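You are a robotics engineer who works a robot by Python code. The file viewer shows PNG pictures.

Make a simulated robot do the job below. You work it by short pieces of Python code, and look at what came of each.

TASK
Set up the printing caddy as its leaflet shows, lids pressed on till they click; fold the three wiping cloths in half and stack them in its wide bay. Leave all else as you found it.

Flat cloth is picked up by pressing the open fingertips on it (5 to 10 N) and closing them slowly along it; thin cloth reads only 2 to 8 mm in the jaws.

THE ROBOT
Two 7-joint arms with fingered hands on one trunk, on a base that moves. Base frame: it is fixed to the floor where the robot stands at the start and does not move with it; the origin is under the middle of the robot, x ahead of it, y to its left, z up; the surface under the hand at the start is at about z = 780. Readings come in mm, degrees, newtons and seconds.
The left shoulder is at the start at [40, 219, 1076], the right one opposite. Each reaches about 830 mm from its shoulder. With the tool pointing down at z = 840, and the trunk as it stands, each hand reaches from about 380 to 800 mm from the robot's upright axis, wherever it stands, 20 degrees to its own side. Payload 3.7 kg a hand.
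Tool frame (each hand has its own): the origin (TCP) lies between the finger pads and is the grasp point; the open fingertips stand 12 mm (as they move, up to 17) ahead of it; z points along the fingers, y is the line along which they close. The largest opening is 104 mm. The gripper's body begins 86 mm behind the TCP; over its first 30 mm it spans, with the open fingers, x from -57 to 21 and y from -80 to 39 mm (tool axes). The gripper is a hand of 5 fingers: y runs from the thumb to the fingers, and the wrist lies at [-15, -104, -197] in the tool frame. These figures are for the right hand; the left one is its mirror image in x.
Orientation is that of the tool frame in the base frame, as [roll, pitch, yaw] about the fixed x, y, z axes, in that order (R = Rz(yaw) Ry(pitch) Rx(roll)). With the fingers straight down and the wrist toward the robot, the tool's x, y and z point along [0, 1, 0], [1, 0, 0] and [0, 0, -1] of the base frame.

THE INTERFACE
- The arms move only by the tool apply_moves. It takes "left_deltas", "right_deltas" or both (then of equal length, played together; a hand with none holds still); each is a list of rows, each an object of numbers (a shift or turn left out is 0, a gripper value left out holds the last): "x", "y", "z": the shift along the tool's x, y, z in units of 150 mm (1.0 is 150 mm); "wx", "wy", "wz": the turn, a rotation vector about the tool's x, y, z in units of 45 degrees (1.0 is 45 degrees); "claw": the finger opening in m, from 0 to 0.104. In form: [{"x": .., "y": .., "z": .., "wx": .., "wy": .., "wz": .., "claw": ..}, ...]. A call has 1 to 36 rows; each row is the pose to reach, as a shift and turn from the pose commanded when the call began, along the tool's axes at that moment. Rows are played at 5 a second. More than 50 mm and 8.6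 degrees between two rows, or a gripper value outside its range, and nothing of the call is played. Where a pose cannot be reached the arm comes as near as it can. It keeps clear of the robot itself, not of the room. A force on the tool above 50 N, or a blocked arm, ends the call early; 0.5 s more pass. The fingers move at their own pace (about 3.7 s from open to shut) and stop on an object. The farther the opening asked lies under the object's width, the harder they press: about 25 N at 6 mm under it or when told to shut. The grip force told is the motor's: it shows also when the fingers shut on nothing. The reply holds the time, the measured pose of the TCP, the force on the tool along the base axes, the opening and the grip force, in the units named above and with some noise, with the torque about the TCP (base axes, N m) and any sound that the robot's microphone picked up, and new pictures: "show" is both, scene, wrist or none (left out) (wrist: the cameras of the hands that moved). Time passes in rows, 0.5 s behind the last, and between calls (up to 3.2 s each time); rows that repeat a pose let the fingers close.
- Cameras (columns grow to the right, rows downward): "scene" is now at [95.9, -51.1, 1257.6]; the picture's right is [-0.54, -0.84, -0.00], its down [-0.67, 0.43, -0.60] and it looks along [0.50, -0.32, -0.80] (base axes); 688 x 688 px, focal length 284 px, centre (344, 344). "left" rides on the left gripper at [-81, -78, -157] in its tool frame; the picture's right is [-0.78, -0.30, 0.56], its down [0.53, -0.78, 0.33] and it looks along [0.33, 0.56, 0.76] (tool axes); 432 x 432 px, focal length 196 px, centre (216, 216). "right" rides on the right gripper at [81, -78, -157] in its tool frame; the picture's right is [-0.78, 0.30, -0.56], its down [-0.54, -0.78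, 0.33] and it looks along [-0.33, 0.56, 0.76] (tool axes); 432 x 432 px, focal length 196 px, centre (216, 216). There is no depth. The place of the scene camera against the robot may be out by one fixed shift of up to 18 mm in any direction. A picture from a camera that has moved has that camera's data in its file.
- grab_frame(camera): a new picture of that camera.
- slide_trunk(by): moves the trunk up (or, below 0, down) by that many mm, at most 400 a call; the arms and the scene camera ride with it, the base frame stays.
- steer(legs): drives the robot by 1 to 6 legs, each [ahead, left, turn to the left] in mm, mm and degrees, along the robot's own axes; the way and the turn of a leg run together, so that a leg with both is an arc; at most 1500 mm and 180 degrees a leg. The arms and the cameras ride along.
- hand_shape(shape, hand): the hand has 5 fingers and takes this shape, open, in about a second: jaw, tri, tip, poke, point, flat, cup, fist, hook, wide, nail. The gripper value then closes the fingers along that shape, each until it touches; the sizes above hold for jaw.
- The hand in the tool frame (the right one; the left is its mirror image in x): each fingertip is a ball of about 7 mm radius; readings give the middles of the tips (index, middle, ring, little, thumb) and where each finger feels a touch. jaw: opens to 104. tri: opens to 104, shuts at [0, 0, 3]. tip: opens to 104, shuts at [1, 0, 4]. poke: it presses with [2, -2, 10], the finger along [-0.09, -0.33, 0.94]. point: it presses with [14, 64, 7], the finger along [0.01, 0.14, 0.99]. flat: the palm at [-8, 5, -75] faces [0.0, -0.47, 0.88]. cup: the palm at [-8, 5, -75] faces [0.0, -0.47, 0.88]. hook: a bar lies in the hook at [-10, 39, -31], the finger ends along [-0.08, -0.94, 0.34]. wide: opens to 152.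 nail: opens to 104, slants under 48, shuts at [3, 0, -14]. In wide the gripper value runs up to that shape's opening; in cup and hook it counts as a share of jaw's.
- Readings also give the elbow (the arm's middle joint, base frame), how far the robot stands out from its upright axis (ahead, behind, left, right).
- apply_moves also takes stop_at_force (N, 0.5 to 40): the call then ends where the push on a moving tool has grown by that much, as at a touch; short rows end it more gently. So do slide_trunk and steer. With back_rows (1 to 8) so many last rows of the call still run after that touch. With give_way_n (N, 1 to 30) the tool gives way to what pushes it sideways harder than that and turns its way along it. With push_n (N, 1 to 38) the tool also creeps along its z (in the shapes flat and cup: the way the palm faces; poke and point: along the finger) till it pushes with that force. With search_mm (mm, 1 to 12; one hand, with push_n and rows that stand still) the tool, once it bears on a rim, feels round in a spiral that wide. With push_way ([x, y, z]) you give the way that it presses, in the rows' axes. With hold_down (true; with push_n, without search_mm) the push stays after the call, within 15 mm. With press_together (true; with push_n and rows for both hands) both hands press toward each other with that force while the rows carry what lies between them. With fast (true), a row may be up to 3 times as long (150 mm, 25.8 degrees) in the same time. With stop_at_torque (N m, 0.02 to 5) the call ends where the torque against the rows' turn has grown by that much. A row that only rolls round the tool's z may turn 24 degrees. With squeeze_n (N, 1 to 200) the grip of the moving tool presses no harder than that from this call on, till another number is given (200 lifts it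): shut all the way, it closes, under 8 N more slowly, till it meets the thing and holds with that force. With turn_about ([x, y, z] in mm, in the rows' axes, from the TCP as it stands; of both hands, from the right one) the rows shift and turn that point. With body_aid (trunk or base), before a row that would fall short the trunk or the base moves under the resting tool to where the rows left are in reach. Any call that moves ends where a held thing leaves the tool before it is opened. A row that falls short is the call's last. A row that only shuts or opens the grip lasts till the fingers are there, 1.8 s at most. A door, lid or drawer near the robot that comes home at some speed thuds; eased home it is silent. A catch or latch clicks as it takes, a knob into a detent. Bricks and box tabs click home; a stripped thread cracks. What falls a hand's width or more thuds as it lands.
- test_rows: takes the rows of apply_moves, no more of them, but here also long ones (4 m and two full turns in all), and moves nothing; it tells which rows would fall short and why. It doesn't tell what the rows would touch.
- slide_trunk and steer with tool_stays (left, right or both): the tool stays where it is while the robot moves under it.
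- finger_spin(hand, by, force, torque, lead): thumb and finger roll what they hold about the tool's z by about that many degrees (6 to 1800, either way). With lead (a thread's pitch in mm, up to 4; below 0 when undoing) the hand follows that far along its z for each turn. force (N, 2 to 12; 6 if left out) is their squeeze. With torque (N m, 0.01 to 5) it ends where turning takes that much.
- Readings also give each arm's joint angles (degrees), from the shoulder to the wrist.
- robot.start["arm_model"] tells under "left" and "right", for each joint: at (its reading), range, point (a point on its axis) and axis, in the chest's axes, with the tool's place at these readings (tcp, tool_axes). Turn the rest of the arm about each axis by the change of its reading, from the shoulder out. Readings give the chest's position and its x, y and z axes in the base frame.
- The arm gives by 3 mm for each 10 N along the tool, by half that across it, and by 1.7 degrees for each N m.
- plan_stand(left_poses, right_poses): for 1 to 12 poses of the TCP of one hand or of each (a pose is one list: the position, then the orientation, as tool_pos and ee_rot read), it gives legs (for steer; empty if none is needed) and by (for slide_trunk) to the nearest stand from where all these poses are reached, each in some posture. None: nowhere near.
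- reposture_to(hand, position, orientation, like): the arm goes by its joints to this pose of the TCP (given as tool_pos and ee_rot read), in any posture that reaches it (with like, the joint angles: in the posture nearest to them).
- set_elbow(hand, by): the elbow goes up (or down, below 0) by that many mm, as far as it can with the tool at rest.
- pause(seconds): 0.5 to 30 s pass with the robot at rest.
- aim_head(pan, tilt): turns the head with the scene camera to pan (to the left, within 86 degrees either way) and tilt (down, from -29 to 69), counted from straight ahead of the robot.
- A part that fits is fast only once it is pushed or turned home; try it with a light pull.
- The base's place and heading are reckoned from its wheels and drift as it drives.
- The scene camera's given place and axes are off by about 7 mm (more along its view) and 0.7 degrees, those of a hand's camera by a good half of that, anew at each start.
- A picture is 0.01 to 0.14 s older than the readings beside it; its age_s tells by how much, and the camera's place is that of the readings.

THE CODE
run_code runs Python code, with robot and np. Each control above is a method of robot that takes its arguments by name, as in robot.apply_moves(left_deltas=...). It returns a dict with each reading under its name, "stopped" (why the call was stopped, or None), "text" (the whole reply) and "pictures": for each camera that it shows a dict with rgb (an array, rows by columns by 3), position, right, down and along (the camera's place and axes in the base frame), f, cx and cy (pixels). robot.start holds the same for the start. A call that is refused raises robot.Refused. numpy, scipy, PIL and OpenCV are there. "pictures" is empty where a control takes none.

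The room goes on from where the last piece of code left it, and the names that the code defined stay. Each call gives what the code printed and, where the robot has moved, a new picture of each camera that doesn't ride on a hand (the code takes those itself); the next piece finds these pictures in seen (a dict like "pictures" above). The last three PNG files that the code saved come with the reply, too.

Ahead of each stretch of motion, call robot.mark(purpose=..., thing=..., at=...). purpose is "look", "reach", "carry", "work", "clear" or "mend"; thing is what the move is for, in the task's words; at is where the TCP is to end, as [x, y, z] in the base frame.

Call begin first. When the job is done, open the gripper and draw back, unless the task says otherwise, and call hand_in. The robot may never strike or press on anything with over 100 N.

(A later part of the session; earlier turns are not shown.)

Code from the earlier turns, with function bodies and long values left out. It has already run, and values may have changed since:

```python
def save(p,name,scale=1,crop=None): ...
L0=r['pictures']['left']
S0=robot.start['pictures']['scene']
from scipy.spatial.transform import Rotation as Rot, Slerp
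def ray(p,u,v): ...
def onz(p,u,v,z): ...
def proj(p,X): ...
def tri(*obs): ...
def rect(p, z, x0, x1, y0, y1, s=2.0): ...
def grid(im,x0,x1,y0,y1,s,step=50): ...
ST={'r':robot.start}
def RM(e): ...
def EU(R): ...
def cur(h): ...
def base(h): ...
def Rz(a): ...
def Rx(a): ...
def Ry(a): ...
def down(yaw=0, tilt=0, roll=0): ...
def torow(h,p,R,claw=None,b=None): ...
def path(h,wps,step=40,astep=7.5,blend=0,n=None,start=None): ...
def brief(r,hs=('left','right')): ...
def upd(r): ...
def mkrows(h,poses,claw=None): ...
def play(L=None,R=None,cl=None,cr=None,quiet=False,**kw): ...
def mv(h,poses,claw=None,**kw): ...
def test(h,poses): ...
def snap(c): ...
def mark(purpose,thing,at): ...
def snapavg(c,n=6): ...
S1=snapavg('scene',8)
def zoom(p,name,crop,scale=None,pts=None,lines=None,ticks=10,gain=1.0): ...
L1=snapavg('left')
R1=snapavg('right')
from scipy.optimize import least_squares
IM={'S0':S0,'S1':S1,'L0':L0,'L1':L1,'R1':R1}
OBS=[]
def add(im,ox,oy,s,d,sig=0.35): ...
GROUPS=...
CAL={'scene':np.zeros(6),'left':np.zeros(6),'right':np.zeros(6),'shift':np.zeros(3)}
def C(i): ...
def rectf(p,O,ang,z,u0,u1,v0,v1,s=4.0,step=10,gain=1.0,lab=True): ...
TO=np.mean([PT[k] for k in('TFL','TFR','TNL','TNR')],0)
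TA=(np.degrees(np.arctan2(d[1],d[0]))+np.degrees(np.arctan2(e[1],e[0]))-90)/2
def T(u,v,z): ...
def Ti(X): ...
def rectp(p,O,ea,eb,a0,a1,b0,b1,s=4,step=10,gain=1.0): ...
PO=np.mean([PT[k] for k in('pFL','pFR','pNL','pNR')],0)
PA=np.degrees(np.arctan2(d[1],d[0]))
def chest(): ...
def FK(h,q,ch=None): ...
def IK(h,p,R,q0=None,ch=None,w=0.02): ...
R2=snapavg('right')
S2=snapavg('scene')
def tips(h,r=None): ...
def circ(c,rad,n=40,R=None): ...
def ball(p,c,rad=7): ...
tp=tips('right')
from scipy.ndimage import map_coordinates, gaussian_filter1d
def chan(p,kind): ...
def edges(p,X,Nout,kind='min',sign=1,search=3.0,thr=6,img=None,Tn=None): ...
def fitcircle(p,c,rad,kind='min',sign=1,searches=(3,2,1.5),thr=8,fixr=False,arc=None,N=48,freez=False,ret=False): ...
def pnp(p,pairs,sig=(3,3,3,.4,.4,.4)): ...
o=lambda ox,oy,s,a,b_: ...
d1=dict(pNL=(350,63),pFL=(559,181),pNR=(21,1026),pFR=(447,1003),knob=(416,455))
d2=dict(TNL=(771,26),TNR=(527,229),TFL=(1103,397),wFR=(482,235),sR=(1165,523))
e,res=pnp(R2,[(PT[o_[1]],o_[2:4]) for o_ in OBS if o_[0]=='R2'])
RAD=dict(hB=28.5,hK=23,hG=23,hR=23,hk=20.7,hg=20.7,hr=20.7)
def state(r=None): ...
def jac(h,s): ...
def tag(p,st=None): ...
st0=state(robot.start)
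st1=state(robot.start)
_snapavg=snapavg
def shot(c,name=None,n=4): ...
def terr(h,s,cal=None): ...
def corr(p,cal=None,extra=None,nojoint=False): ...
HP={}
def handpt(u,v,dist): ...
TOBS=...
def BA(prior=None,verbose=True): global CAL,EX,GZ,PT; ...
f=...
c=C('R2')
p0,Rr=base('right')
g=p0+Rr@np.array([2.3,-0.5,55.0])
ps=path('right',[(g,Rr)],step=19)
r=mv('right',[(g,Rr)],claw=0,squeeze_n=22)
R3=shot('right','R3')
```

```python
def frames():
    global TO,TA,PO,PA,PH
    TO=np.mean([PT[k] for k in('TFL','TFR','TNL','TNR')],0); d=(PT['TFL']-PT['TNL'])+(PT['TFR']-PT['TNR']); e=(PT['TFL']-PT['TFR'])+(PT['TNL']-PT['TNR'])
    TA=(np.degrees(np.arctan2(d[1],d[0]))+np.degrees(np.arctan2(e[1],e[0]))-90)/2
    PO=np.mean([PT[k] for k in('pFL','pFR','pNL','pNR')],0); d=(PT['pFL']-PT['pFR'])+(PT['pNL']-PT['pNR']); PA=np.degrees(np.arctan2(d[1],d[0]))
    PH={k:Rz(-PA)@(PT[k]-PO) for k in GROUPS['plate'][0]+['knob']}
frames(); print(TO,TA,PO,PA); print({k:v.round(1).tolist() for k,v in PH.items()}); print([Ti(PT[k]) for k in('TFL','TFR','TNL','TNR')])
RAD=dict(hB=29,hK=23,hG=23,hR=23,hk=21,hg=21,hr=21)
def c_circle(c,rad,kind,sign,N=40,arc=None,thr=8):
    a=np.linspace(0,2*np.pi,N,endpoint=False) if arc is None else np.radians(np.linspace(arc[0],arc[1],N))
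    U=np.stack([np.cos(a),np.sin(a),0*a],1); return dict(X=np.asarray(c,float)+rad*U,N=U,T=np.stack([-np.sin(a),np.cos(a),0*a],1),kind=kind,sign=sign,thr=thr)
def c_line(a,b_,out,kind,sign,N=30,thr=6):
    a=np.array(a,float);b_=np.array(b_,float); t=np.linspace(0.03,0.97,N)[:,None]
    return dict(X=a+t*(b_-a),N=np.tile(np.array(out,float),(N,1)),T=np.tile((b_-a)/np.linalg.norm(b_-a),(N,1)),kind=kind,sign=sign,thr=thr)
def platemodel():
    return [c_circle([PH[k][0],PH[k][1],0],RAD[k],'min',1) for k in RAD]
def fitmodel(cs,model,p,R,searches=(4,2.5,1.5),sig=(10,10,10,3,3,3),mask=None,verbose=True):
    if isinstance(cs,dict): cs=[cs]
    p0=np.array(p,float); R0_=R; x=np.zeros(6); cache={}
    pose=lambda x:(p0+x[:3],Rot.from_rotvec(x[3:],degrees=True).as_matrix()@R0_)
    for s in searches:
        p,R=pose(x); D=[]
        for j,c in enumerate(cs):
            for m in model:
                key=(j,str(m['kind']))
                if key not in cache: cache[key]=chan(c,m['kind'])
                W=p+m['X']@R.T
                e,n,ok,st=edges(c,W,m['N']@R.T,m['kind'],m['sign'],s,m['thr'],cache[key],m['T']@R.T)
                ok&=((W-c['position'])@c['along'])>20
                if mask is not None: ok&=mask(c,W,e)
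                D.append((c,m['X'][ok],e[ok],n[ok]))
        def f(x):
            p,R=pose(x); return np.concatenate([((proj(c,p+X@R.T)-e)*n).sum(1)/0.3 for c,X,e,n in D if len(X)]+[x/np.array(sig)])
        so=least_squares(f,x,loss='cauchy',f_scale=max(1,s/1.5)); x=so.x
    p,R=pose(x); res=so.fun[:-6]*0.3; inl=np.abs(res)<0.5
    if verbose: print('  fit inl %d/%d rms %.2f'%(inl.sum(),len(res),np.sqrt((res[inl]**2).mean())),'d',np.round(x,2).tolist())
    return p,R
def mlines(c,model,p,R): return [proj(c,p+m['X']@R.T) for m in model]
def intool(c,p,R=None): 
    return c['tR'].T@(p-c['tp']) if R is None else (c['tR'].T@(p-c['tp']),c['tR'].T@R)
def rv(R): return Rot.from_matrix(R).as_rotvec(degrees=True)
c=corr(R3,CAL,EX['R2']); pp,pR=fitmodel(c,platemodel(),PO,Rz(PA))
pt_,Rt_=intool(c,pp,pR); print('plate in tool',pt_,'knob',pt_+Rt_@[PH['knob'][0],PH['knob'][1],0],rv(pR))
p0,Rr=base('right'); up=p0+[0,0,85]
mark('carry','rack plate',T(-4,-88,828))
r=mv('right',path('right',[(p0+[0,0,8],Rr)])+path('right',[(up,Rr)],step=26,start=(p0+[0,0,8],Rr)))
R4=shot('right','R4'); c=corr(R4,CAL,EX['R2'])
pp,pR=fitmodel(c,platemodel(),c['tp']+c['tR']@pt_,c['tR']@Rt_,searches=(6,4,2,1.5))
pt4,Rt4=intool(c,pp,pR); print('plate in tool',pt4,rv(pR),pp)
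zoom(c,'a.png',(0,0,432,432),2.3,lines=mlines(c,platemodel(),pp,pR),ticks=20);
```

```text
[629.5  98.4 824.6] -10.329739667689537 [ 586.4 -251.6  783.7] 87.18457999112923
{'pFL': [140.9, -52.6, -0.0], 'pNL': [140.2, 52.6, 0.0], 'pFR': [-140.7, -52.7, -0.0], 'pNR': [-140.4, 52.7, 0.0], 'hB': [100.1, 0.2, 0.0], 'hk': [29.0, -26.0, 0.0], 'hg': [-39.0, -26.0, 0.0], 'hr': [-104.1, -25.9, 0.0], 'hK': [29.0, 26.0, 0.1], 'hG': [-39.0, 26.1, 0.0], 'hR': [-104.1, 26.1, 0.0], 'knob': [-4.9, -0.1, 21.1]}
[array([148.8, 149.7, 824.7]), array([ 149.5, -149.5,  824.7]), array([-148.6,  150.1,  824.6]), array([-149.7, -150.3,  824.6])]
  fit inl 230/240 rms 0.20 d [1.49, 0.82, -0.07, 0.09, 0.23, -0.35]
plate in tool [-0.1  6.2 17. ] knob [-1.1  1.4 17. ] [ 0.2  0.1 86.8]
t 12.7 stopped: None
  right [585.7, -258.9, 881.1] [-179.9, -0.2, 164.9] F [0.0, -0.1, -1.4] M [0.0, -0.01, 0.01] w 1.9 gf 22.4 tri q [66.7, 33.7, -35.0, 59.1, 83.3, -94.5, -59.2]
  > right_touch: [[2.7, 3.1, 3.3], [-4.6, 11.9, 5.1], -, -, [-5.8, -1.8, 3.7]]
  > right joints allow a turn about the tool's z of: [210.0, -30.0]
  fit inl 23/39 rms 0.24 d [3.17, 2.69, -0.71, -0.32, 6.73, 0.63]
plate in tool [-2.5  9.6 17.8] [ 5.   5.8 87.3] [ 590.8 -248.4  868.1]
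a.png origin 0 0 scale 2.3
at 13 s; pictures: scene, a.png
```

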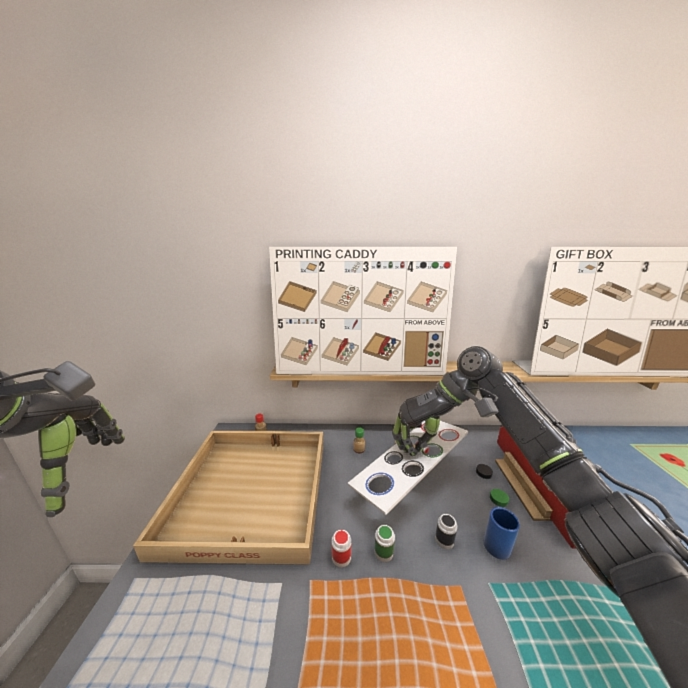

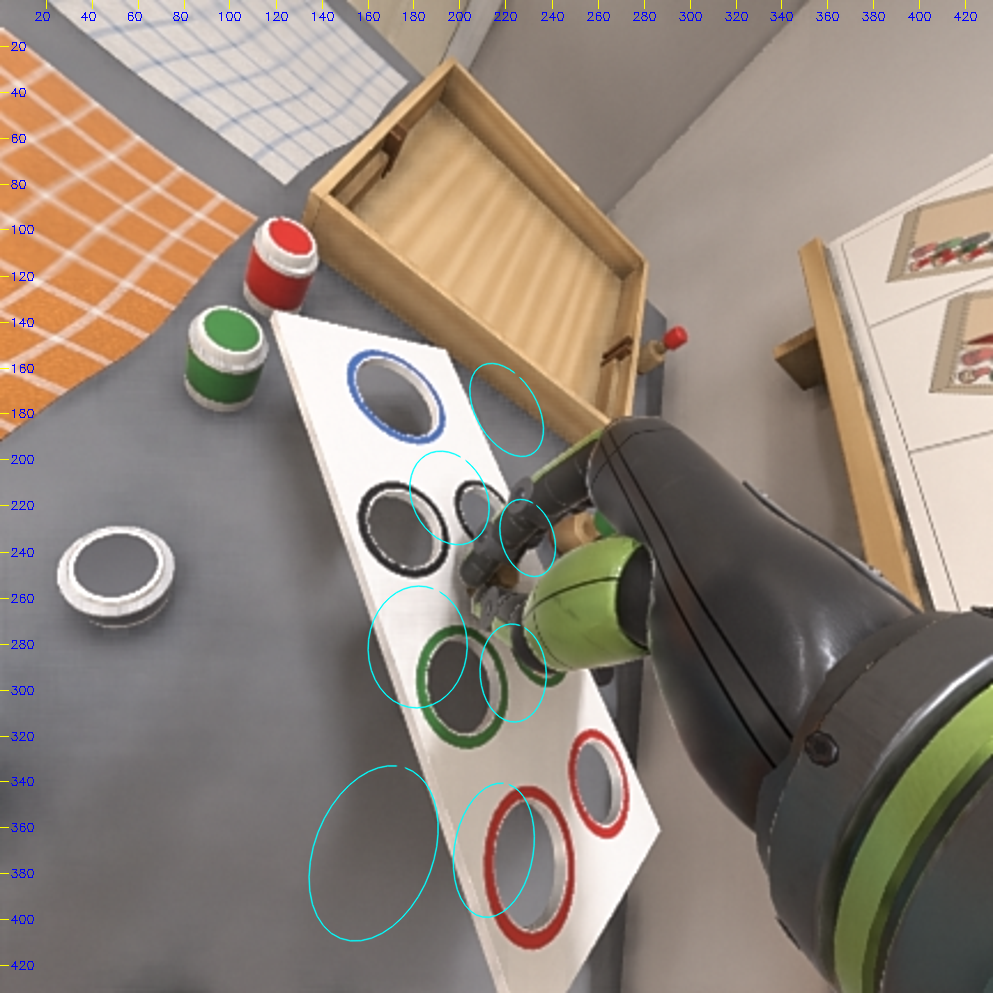

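```python
def posefrom(c,pairs,p,R):
    X=np.array([a for a,b_ in pairs]); uv=np.array([b_ for a,b_ in pairs])
    s=least_squares(lambda x:(proj(c,p+x[:3]+X@(Rot.from_rotvec(x[3:],degrees=True).as_matrix()@R).T)-uv).ravel(),np.zeros(6))
    print('res',np.abs(s.fun).max().round(2)); return p+s.x[:3],Rot.from_rotvec(s.x[3:],degrees=True).as_matrix()@R
pairs=[(PH[k],np.array(v)/2.3) for k,v in dict(pNL=(274,311),pFL=(447,350),pFR=(660,830),hB=(396,396),hK=(402,529),hG=(462,686),hR=(530,865),hr=(598,782)).items()]
pp,pR=posefrom(c,pairs,pp,Rz(120))
pp,pR=fitmodel(c,platemodel(),pp,pR)
pt4,Rt4=intool(c,pp,pR); print('plate',pp,EU(pR),'in tool',pt4,'knob',pt4+Rt4@[-4.9,0,0])
S4=shot('scene','S4'); cs=corr(S4)
p2,R2_=fitmodel(cs,platemodel(),pp,pR); print(p2,EU(R2_))
zoom(cs,'b.png',(320,400,520,570),6,lines=mlines(cs,platemodel(),p2,R2_),pts=proj(cs,[PT[k] for k in('jR','jG','jK','sG','sK','lR','lG','lK','cup')]))
for k in('pFL','pNL','pFR','pNR'): print(k,pp+pR@PH[k])
```

```text
res 1.03
  fit inl 227/245 rms 0.20 d [1.27, 0.74, -0.02, -0.52, 0.47, -0.11]
plate [ 585.5 -252.5  868. ] [ 10.7   6.5 120.3] in tool [ 1.6  4.3 17.8] knob [-1.8  0.9 17.3]
  fit inl 228/234 rms 0.17 d [2.35, -1.95, -2.55, -0.13, 0.02, -0.06]
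[ 587.8 -254.4  865.4] [ 10.7   6.6 120.3]
b.png origin 320 400 scale 6
pFL [ 560.  -106.5  842.3]
pNL [ 470.  -157.4  861.7]
pFR [ 701.3 -348.   874.3]
pNR [ 610.6 -398.1  893.6]
at 13 s; pictures: b.png
```

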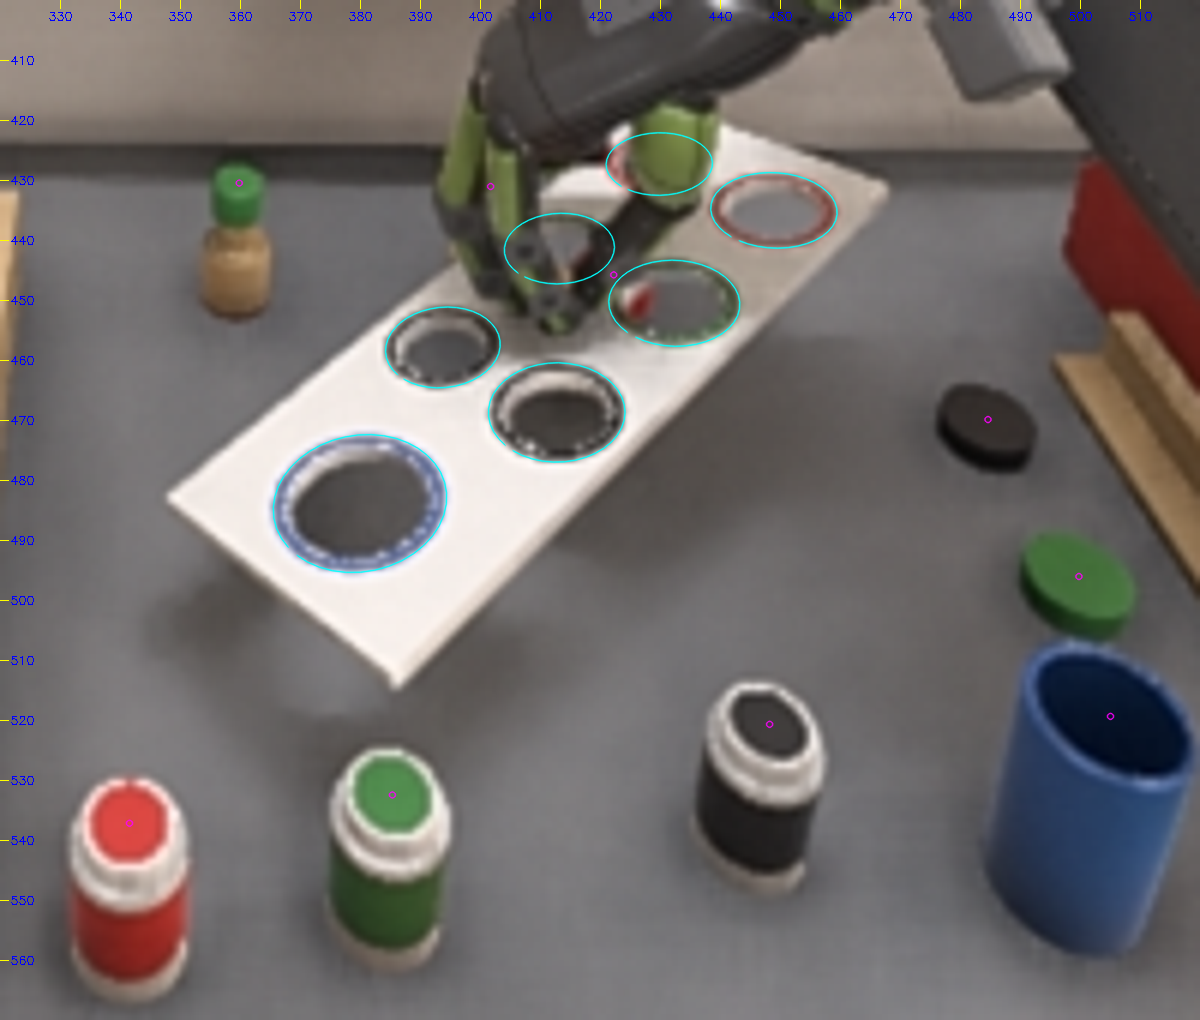

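```python
def toolfor(h,pw,Rw,pt,Rt,err=None):
    """told tool pose so that the object (pt,Rt in true tool frame) gets to (pw,Rw); err = true-told pose error"""
    R=Rw@Rt.T; p=pw-R@pt
    if err is not None: p=p-err[:3]; R=Rot.from_rotvec(-err[3:],degrees=True).as_matrix()@R
    return p,R
pt4=pt4-0; 
VP=-88.0
for z in(840,812):
    pg,Rg=toolfor('right',T(0,VP,z),Rz(TA),pt4,Rt4)
    q,e=IK('right',pg,Rg,[76,-4,-74,56,32,-97,90]); print(pg,EU(Rg),q,e,FK('right',q)[2][3:])
p0,Rr=base('right')
_,Rl=toolfor('right',pp,Rz(105),pt4,Rt4)
pg,Rg=toolfor('right',T(0,VP,845),Rz(TA),pt4,Rt4)
_,Rm_=toolfor('right',pp,Rz(5),pt4,Rt4)
ps=path('right',[(p0+[0,10,22],Rl),(np.r_[pg[:2]+[-3,-30],898],Rm_),(pg,Rg)],step=30,astep=6.5,blend=25); print(len(ps))
test('right',ps+[toolfor('right',T(0,VP,812),Rz(TA),pt4,Rt4)]);
```

```text
[608.6  18.  856.5] [167.6   3.5  35.1] [  80.7  -20.3  -79.2   33.3   25.8 -105.6   99. ] 0.01234950459186754 [[ 329.3  -88.1 1032.6]
 [ 401.3  -25.2 1027.1]
 [ 521.9  133.3 1027.5]
 [ 544.1   97.9  991.7]]
[608.6  18.  828.5] [167.6   3.5  35.1] [  79.6  -21.   -85.4   30.9   30.9 -102.   101.8] 0.15971580083632594 [[ 326.4  -84.4 1025.5]
 [ 399.2  -23.1 1014.3]
 [ 521.7  133.1  999.5]
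 [ 544.    97.8  963.7]]
21
every row is in reach
right fingertips at the last pose, as now bent (base frame): [[615.0, 21.0, 827.0], [613.0, 2.0, 827.0], [580.0, 21.0, 893.0], [570.0, 16.0, 898.0], [600.0, 20.0, 826.0]]
at 13 s; pictures: scene
```

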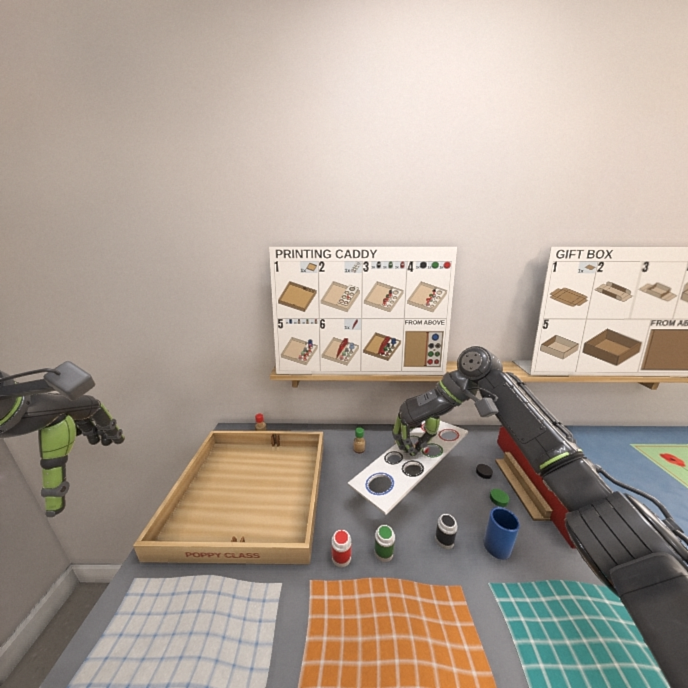

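```python
mark('carry','rack plate',pg-[0,0,33])
r=mv('right',ps)
print(r['right_fingertips'])
R5=shot('right','R5'); S5=shot('scene','S5'); L5=shot('left','L5')
c=corr(R5)
pp,pR=fitmodel(c,platemodel(),c['tp']+c['tR']@pt4,c['tR']@Rt4,searches=(6,4,2,1.5))
pt5,Rt5=intool(c,pp,pR); print('plate',Ti(pp),EU(pR),'in tool',pt5)
def traymodel(z=0):
    o_,i_=149.7,142.0; m=[]
    for k in range(4):
        Q=Rz(90*k)
        m.append(c_line(Q@[o_,-o_,0],Q@[o_,o_,0],Q@[1,0,0],'lum',-1,40))
        m.append(c_line(Q@[i_,-i_,0],Q@[i_,i_,0],Q@[-1,0,0],'lum',-1,40))
    return m
zoom(c,'a.png',(0,0,432,432),2.4,lines=mlines(c,platemodel(),pp,pR)+mlines(c,traymodel(),TO,Rz(TA)),ticks=20)
cl=corr(L5,CAL,EX['L1']); zoom(cl,'b.png',(200,20,432,300),3.5,lines=mlines(cl,traymodel(),TO,Rz(TA)),ticks=20);
```

```text
t 18.3 stopped: None
  right [608.0, 17.7, 862.1] [167.6, 3.5, 35.2] F [0.1, 0.0, -1.5] M [0.0, -0.01, -0.01] w 1.0 gf 22.1 tri q [76.2, -21.4, -64.1, 34.5, 7.9, -108.1, 93.6]
  > right_touch: [-, [-9.9, 5.5, 1.8], -, -, [4.5, 2.2, 3.2]]
  > right joints allow a turn about the tool's z of: [0.0, -150.0]
[[9.1, 7.7, 3.4], [-14.0, 4.3, 1.3], [-25.2, -5.1, -64.4], [-37.5, -6.2, -70.6], [6.8, -0.8, 1.2]]
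  fit inl 61/99 rms 0.28 d [0.4, -6.44, -2.91, 2.73, 0.27, -5.58]
plate [ -0.  -92.1 844.9] [  2.9   1.  -15.3] in tool [-1.6  9.  22. ]
a.png origin 0 0 scale 2.4
b.png origin 200 20 scale 3.5
at 18 s; pictures: scene, a.png, b.png
```

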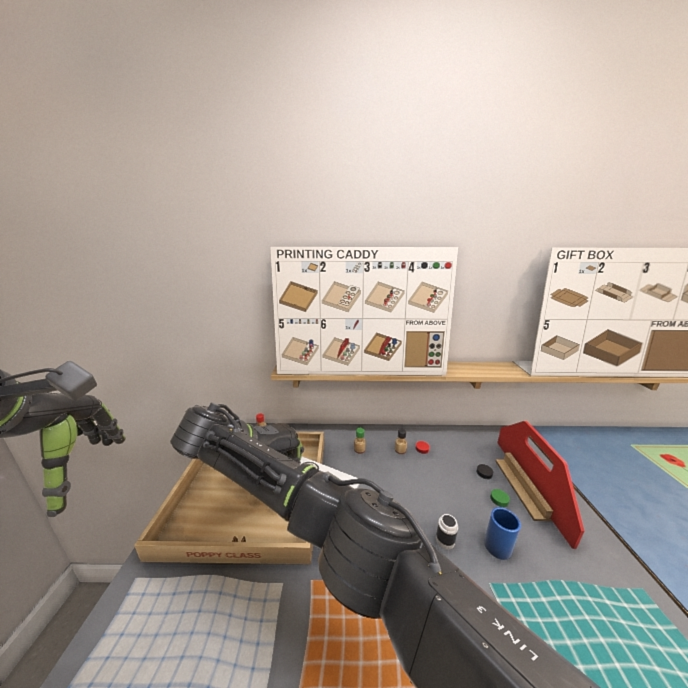

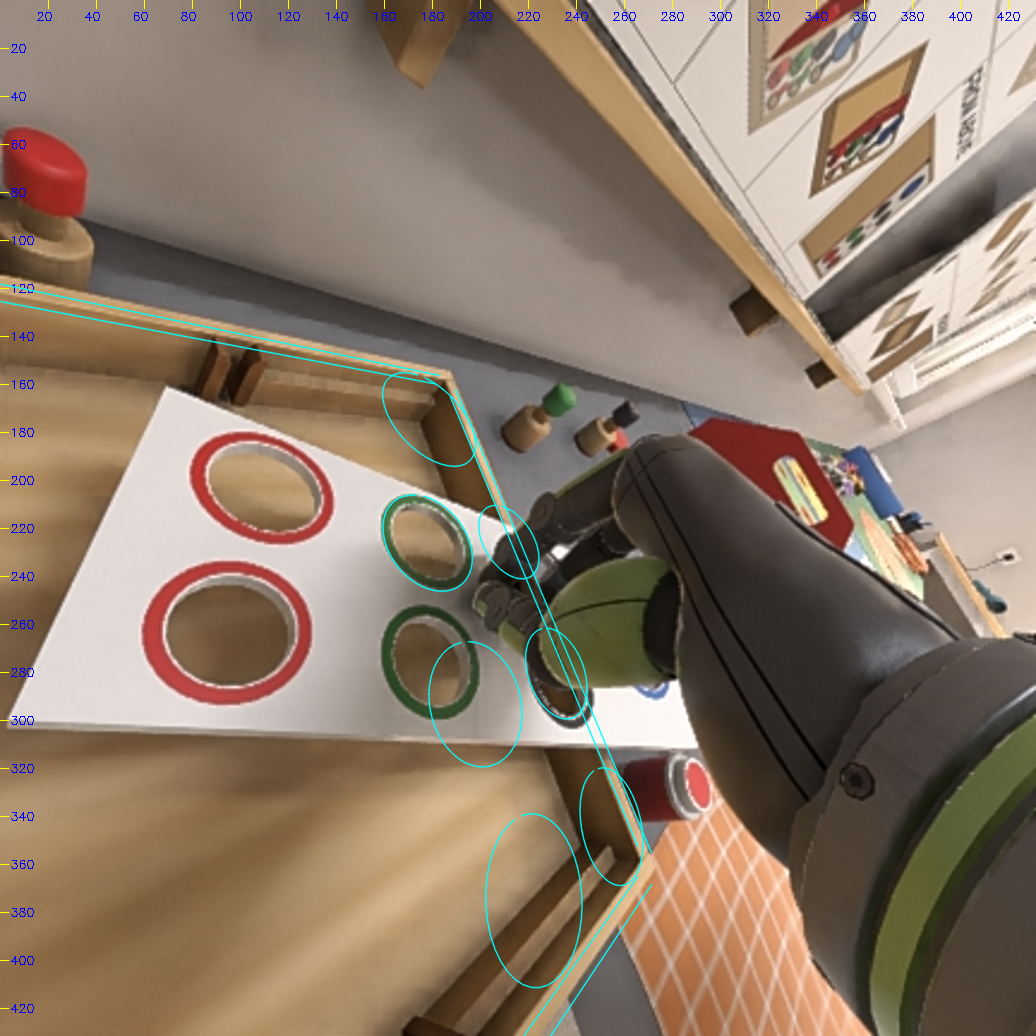

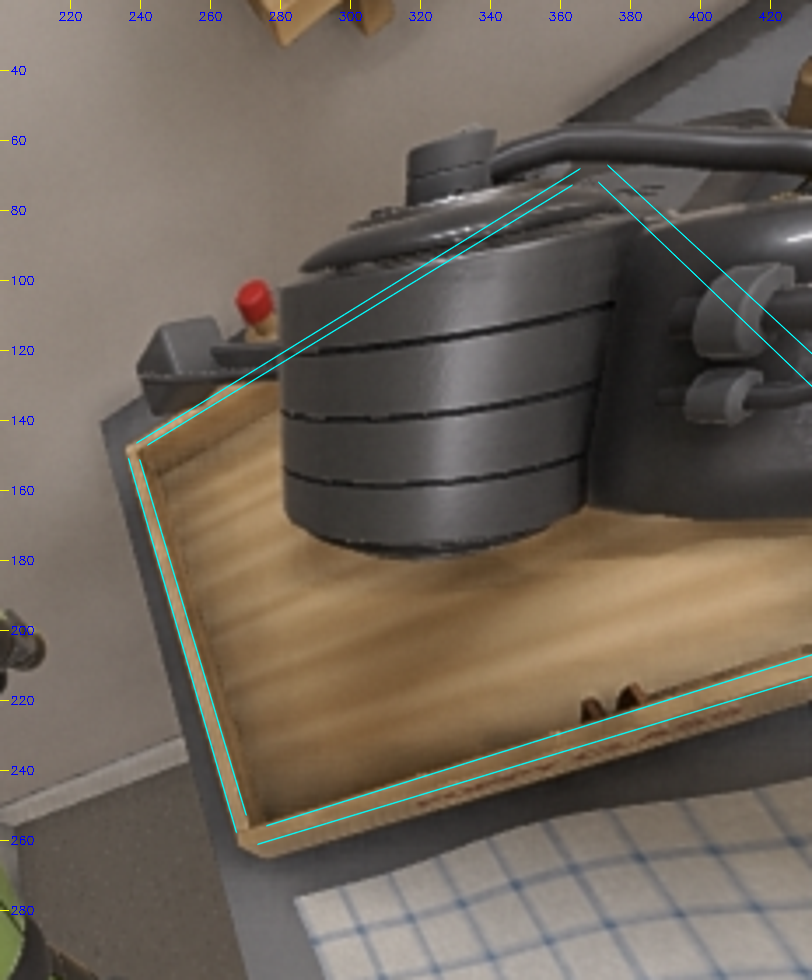

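```python
pairs=[(PH[k],np.array(v)/2.4) for k,v in dict(pFR=(166,387),pNR=(8,722),hr=(262,488),hR=(228,632),hg=(428,541),hG=(430,661)).items()]
pp,pR=posefrom(c,pairs,T(0,-88,845),Rz(-120))
pp,pR=fitmodel(c,platemodel(),pp,pR)
pt5,Rt5=intool(c,pp,pR); print('plate',Ti(pp),EU(pR),'in tool',pt5,'knob',pt5+Rt5@[-4.9,0,0],'knobtop',pt5+Rt5@[-4.9,0,21],'normal',Rt5[:,2])
for k in('pFL','pNL','pFR','pNR'): print(k,Ti(pp+pR@PH[k]))
pg,Rg=toolfor('right',T(0,VP,845),Rz(TA),pt5,Rt5); print(pg,EU(Rg))
zoom(c,'a.png',(150,190,300,320),8,lines=mlines(c,platemodel(),pp,pR),gain=1.7);
```

```text
res 1.6
  fit inl 83/128 rms 0.24 d [-2.34, 3.06, 3.29, 1.42, -2.52, 0.67]
plate [-11.2 -89.  851.4] [ 178.8    2.1 -124.2] in tool [-7.6  0.3 13.8] knob [-3.  -1.3 13. ] knobtop [-1.2 -6.3 33.3] normal [ 0.1 -0.2  1. ]
pFL [ -20.  -239.   845.1]
pNL [-116.  -195.9  847.3]
pFR [ 93.8  18.4 855.5]
pNR [ -2.8  60.6 857.7]
[604.5  13.8 832.4] [ -13.9   -4.9 -170. ]
a.png origin 150 190 scale 8
at 18 s; pictures: a.png
```

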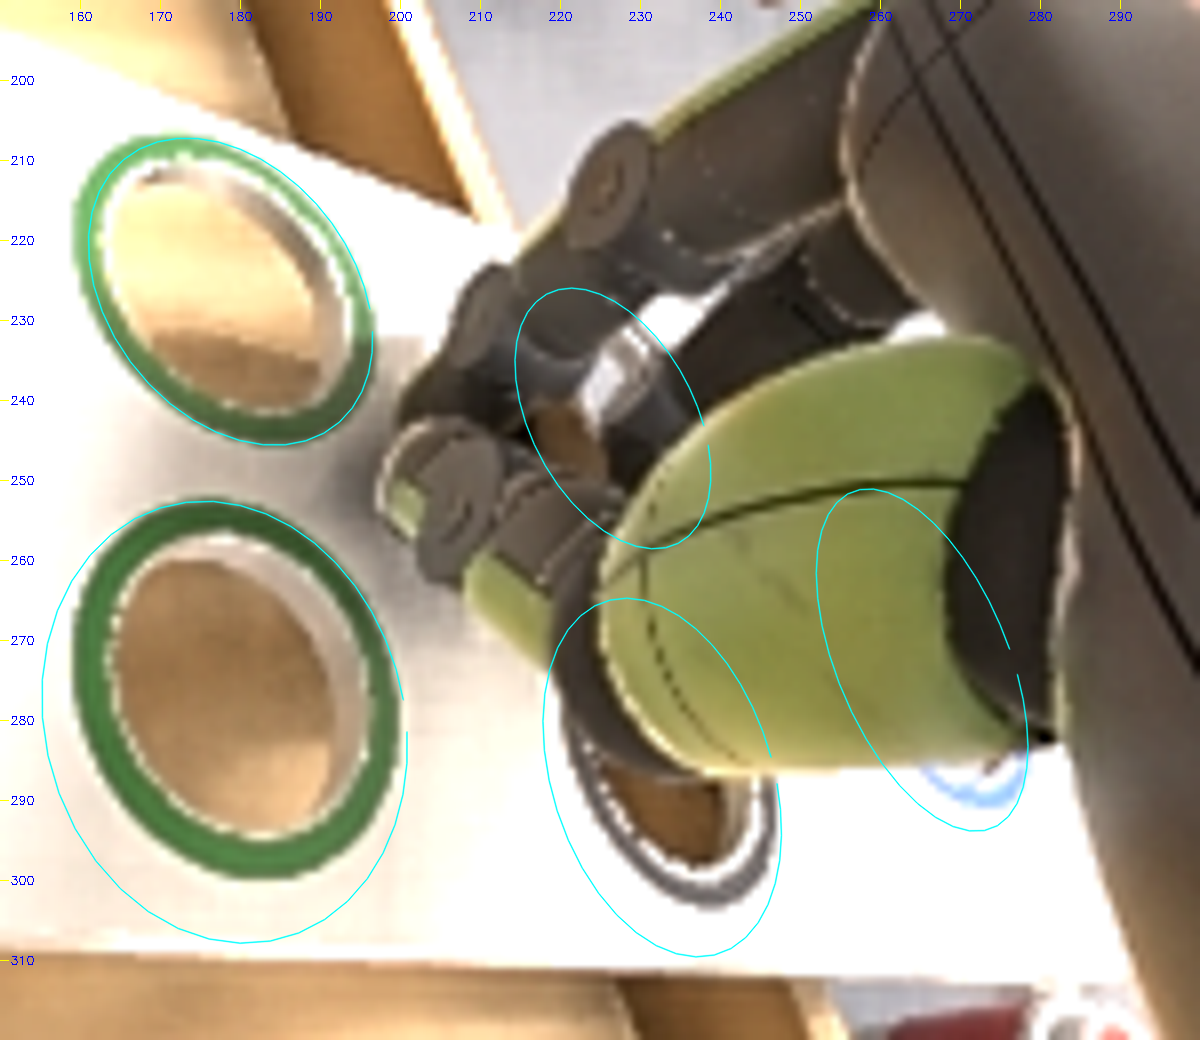

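```python
pairs=[(PH[k],np.array(v)/2.4) for k,v in dict(pNR=(166,387),pFR=(8,722),hR=(262,488),hr=(228,632),hG=(428,541),hg=(430,661)).items()]
pp,pR=posefrom(c,pairs,T(0,-88,845),Rz(-120))
pp,pR=fitmodel(c,platemodel(),pp,pR)
pt5,Rt5=intool(c,pp,pR); print('plate',Ti(pp),EU(pR),'in tool',pt5,'knob',pt5+Rt5@[-4.9,0,0],'knobtop',pt5+Rt5@[-4.9,0,21],'normal',Rt5[:,2].round(2).tolist())
for k in('pFL','pNL','pFR','pNR'): print(k,Ti(pp+pR@PH[k]))
pg,Rg=toolfor('right',T(0,VP,845),Rz(TA),pt5,Rt5); print(pg,EU(Rg))
zoom(c,'a.png',(0,130,300,330),4.3,lines=mlines(c,platemodel(),pp,pR),gain=1.2);
```

```text
res 1.62
  fit inl 201/210 rms 0.18 d [-1.04, 0.24, 2.07, 2.55, 1.6, 0.04]
plate [ -9.1 -91.8 849.3] [  -5.1    1.  -124.6] in tool [-8.   3.2 16.6] knob [-3.4  1.7 15.9] knobtop [-4.4  7.9 -4.1] normal [-0.05, 0.3, -0.95]
pFL [-114.9 -198.7  851.5]
pNL [ -19.1 -241.   842.2]
pFR [  0.9  58.  856.4]
pNR [ 96.5  14.6 847.1]
[602.2   9.3 859.5] [162.8   2.6 149.7]
a.png origin 0 130 scale 4.3
at 18 s; pictures: a.png
```

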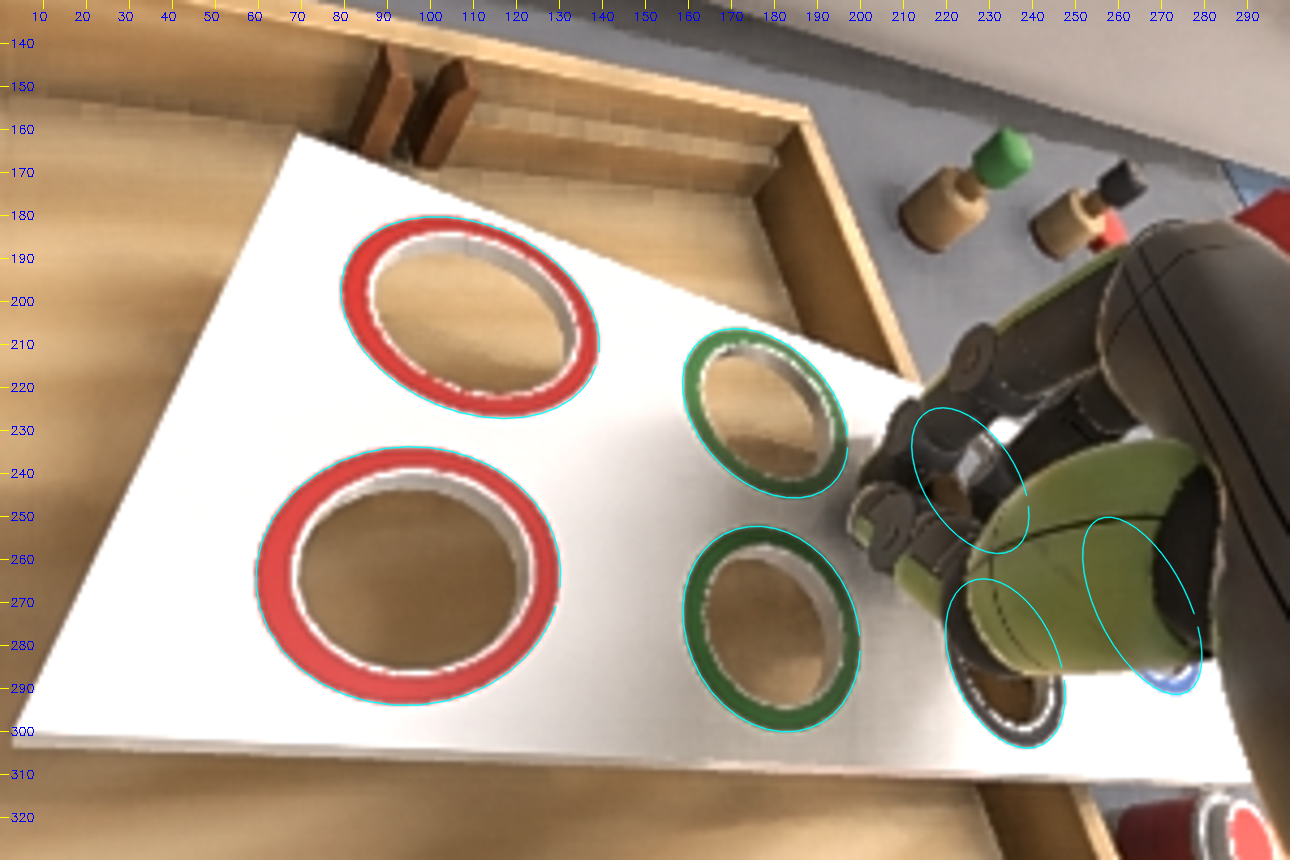

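```python
p0,Rr=base('right')
wps=[toolfor('right',T(-4,VP,856),Rz(a),pt5,Rt5) for a in(-100,-70,-40)]+[toolfor('right',T(0,VP,848),Rz(TA),pt5,Rt5)]
ps=path('right',wps,step=20,astep=6); print(len(ps))
low=toolfor('right',T(0,VP,812),Rz(TA),pt5,Rt5)
test('right',ps+[low])
q=None
for w in wps+[low]:
    q,e=IK('right',*w,q); print(q,round(e,1),FK('right',q)[2][[3,5]].tolist().__repr__()[:0],FK('right',q)[2][3],FK('right',q)[2][5])
```

```text
20
every row is in reach
right fingertips at the last pose, as now bent (base frame): [[599.0, 22.0, 825.0], [616.0, 6.0, 827.0], [609.0, -22.0, 888.0], [618.0, -30.0, 894.0], [596.0, 12.0, 825.0]]
[  71.    -5.7  -70.6   68.     8.4 -104.2   83.2] 0.0  [ 340.5 -164.7  980.8] [ 466.4   96.1 1028.7]
[ 68.8  10.5 -71.   88.7  16.7 -85.1  66.7] 0.0  [ 338. -254.  969.] [ 443.8   13.2 1028.7]
[ 68.7  22.9 -69.5  92.7  36.6 -58.5  39.3] 0.0  [ 323.4 -321.   975.4] [ 465.7  -69.9 1028.7]
[ 64.1  22.7 -57.5  78.6  74.6 -51.7 -18.8] 0.0  [ 315.5 -321.8  956.6] [ 529.3 -131.1 1020.7]
[ 60.8  22.3 -58.3  76.8  74.1 -48.3 -21.7] 0.0  [ 308.7 -319.6  940.4] [ 529.3 -131.1  984.7]
at 18 s; pictures: scene
```

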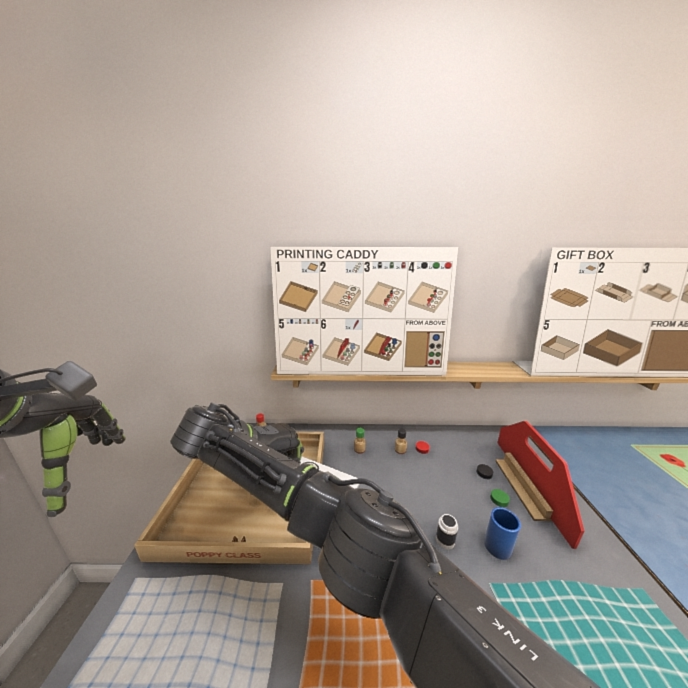

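```python
mark('mend','rack plate',wps[-1][0])
r=mv('right',ps)
print(r['right_fingertips'])
R6=shot('right','R6'); S6=shot('scene','S6'); L6=shot('left','L6')
c=corr(R6)
pp,pR=fitmodel(c,platemodel(),c['tp']+c['tR']@pt5,c['tR']@Rt5,searches=(6,4,2,1.5))
pt6,Rt6=intool(c,pp,pR); print('plate',Ti(pp),EU(pR),'in tool',pt6)
zoom(c,'a.png',(0,0,432,432),2.4,lines=mlines(c,platemodel(),pp,pR)+mlines(c,traymodel(),TO,Rz(TA)),ticks=20)
cs=corr(S6); zoom(cs,'b.png',(180,400,380,580),5.5,lines=mlines(cs,platemodel(),pp,pR)+mlines(cs,traymodel(),TO,Rz(TA)),ticks=20);
```

```text
t 22.9 stopped: None
  right [601.5, 9.0, 863.2] [162.9, 2.6, 149.8] F [-0.3, -0.5, -1.4] M [0.03, -0.01, 0.01] w 1.0 gf 21.7 tri q [79.7, 27.3, -83.4, 78.7, 90.3, -36.3, -15.2]
  > right_touch: [-, [-10.2, 5.3, 2.2], -, -, [5.5, 2.8, 3.4]]
  > right joints allow a turn about the tool's z of: [0.0, -60.0]
[[9.1, 7.7, 3.4], [-14.0, 4.3, 1.3], [-25.2, -5.1, -64.4], [-37.5, -6.2, -70.6], [6.8, -0.8, 1.2]]
  fit inl 201/214 rms 0.20 d [-2.45, 0.2, -0.28, -0.12, 0.13, -0.4]
plate [ -6.9 -86.5 851.2] [ -0.1   0.  -10. ] in tool [-5.8  2.2 16.5]
a.png origin 0 0 scale 2.4
b.png origin 180 400 scale 5.5
at 23 s; pictures: scene, a.png, b.png
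```

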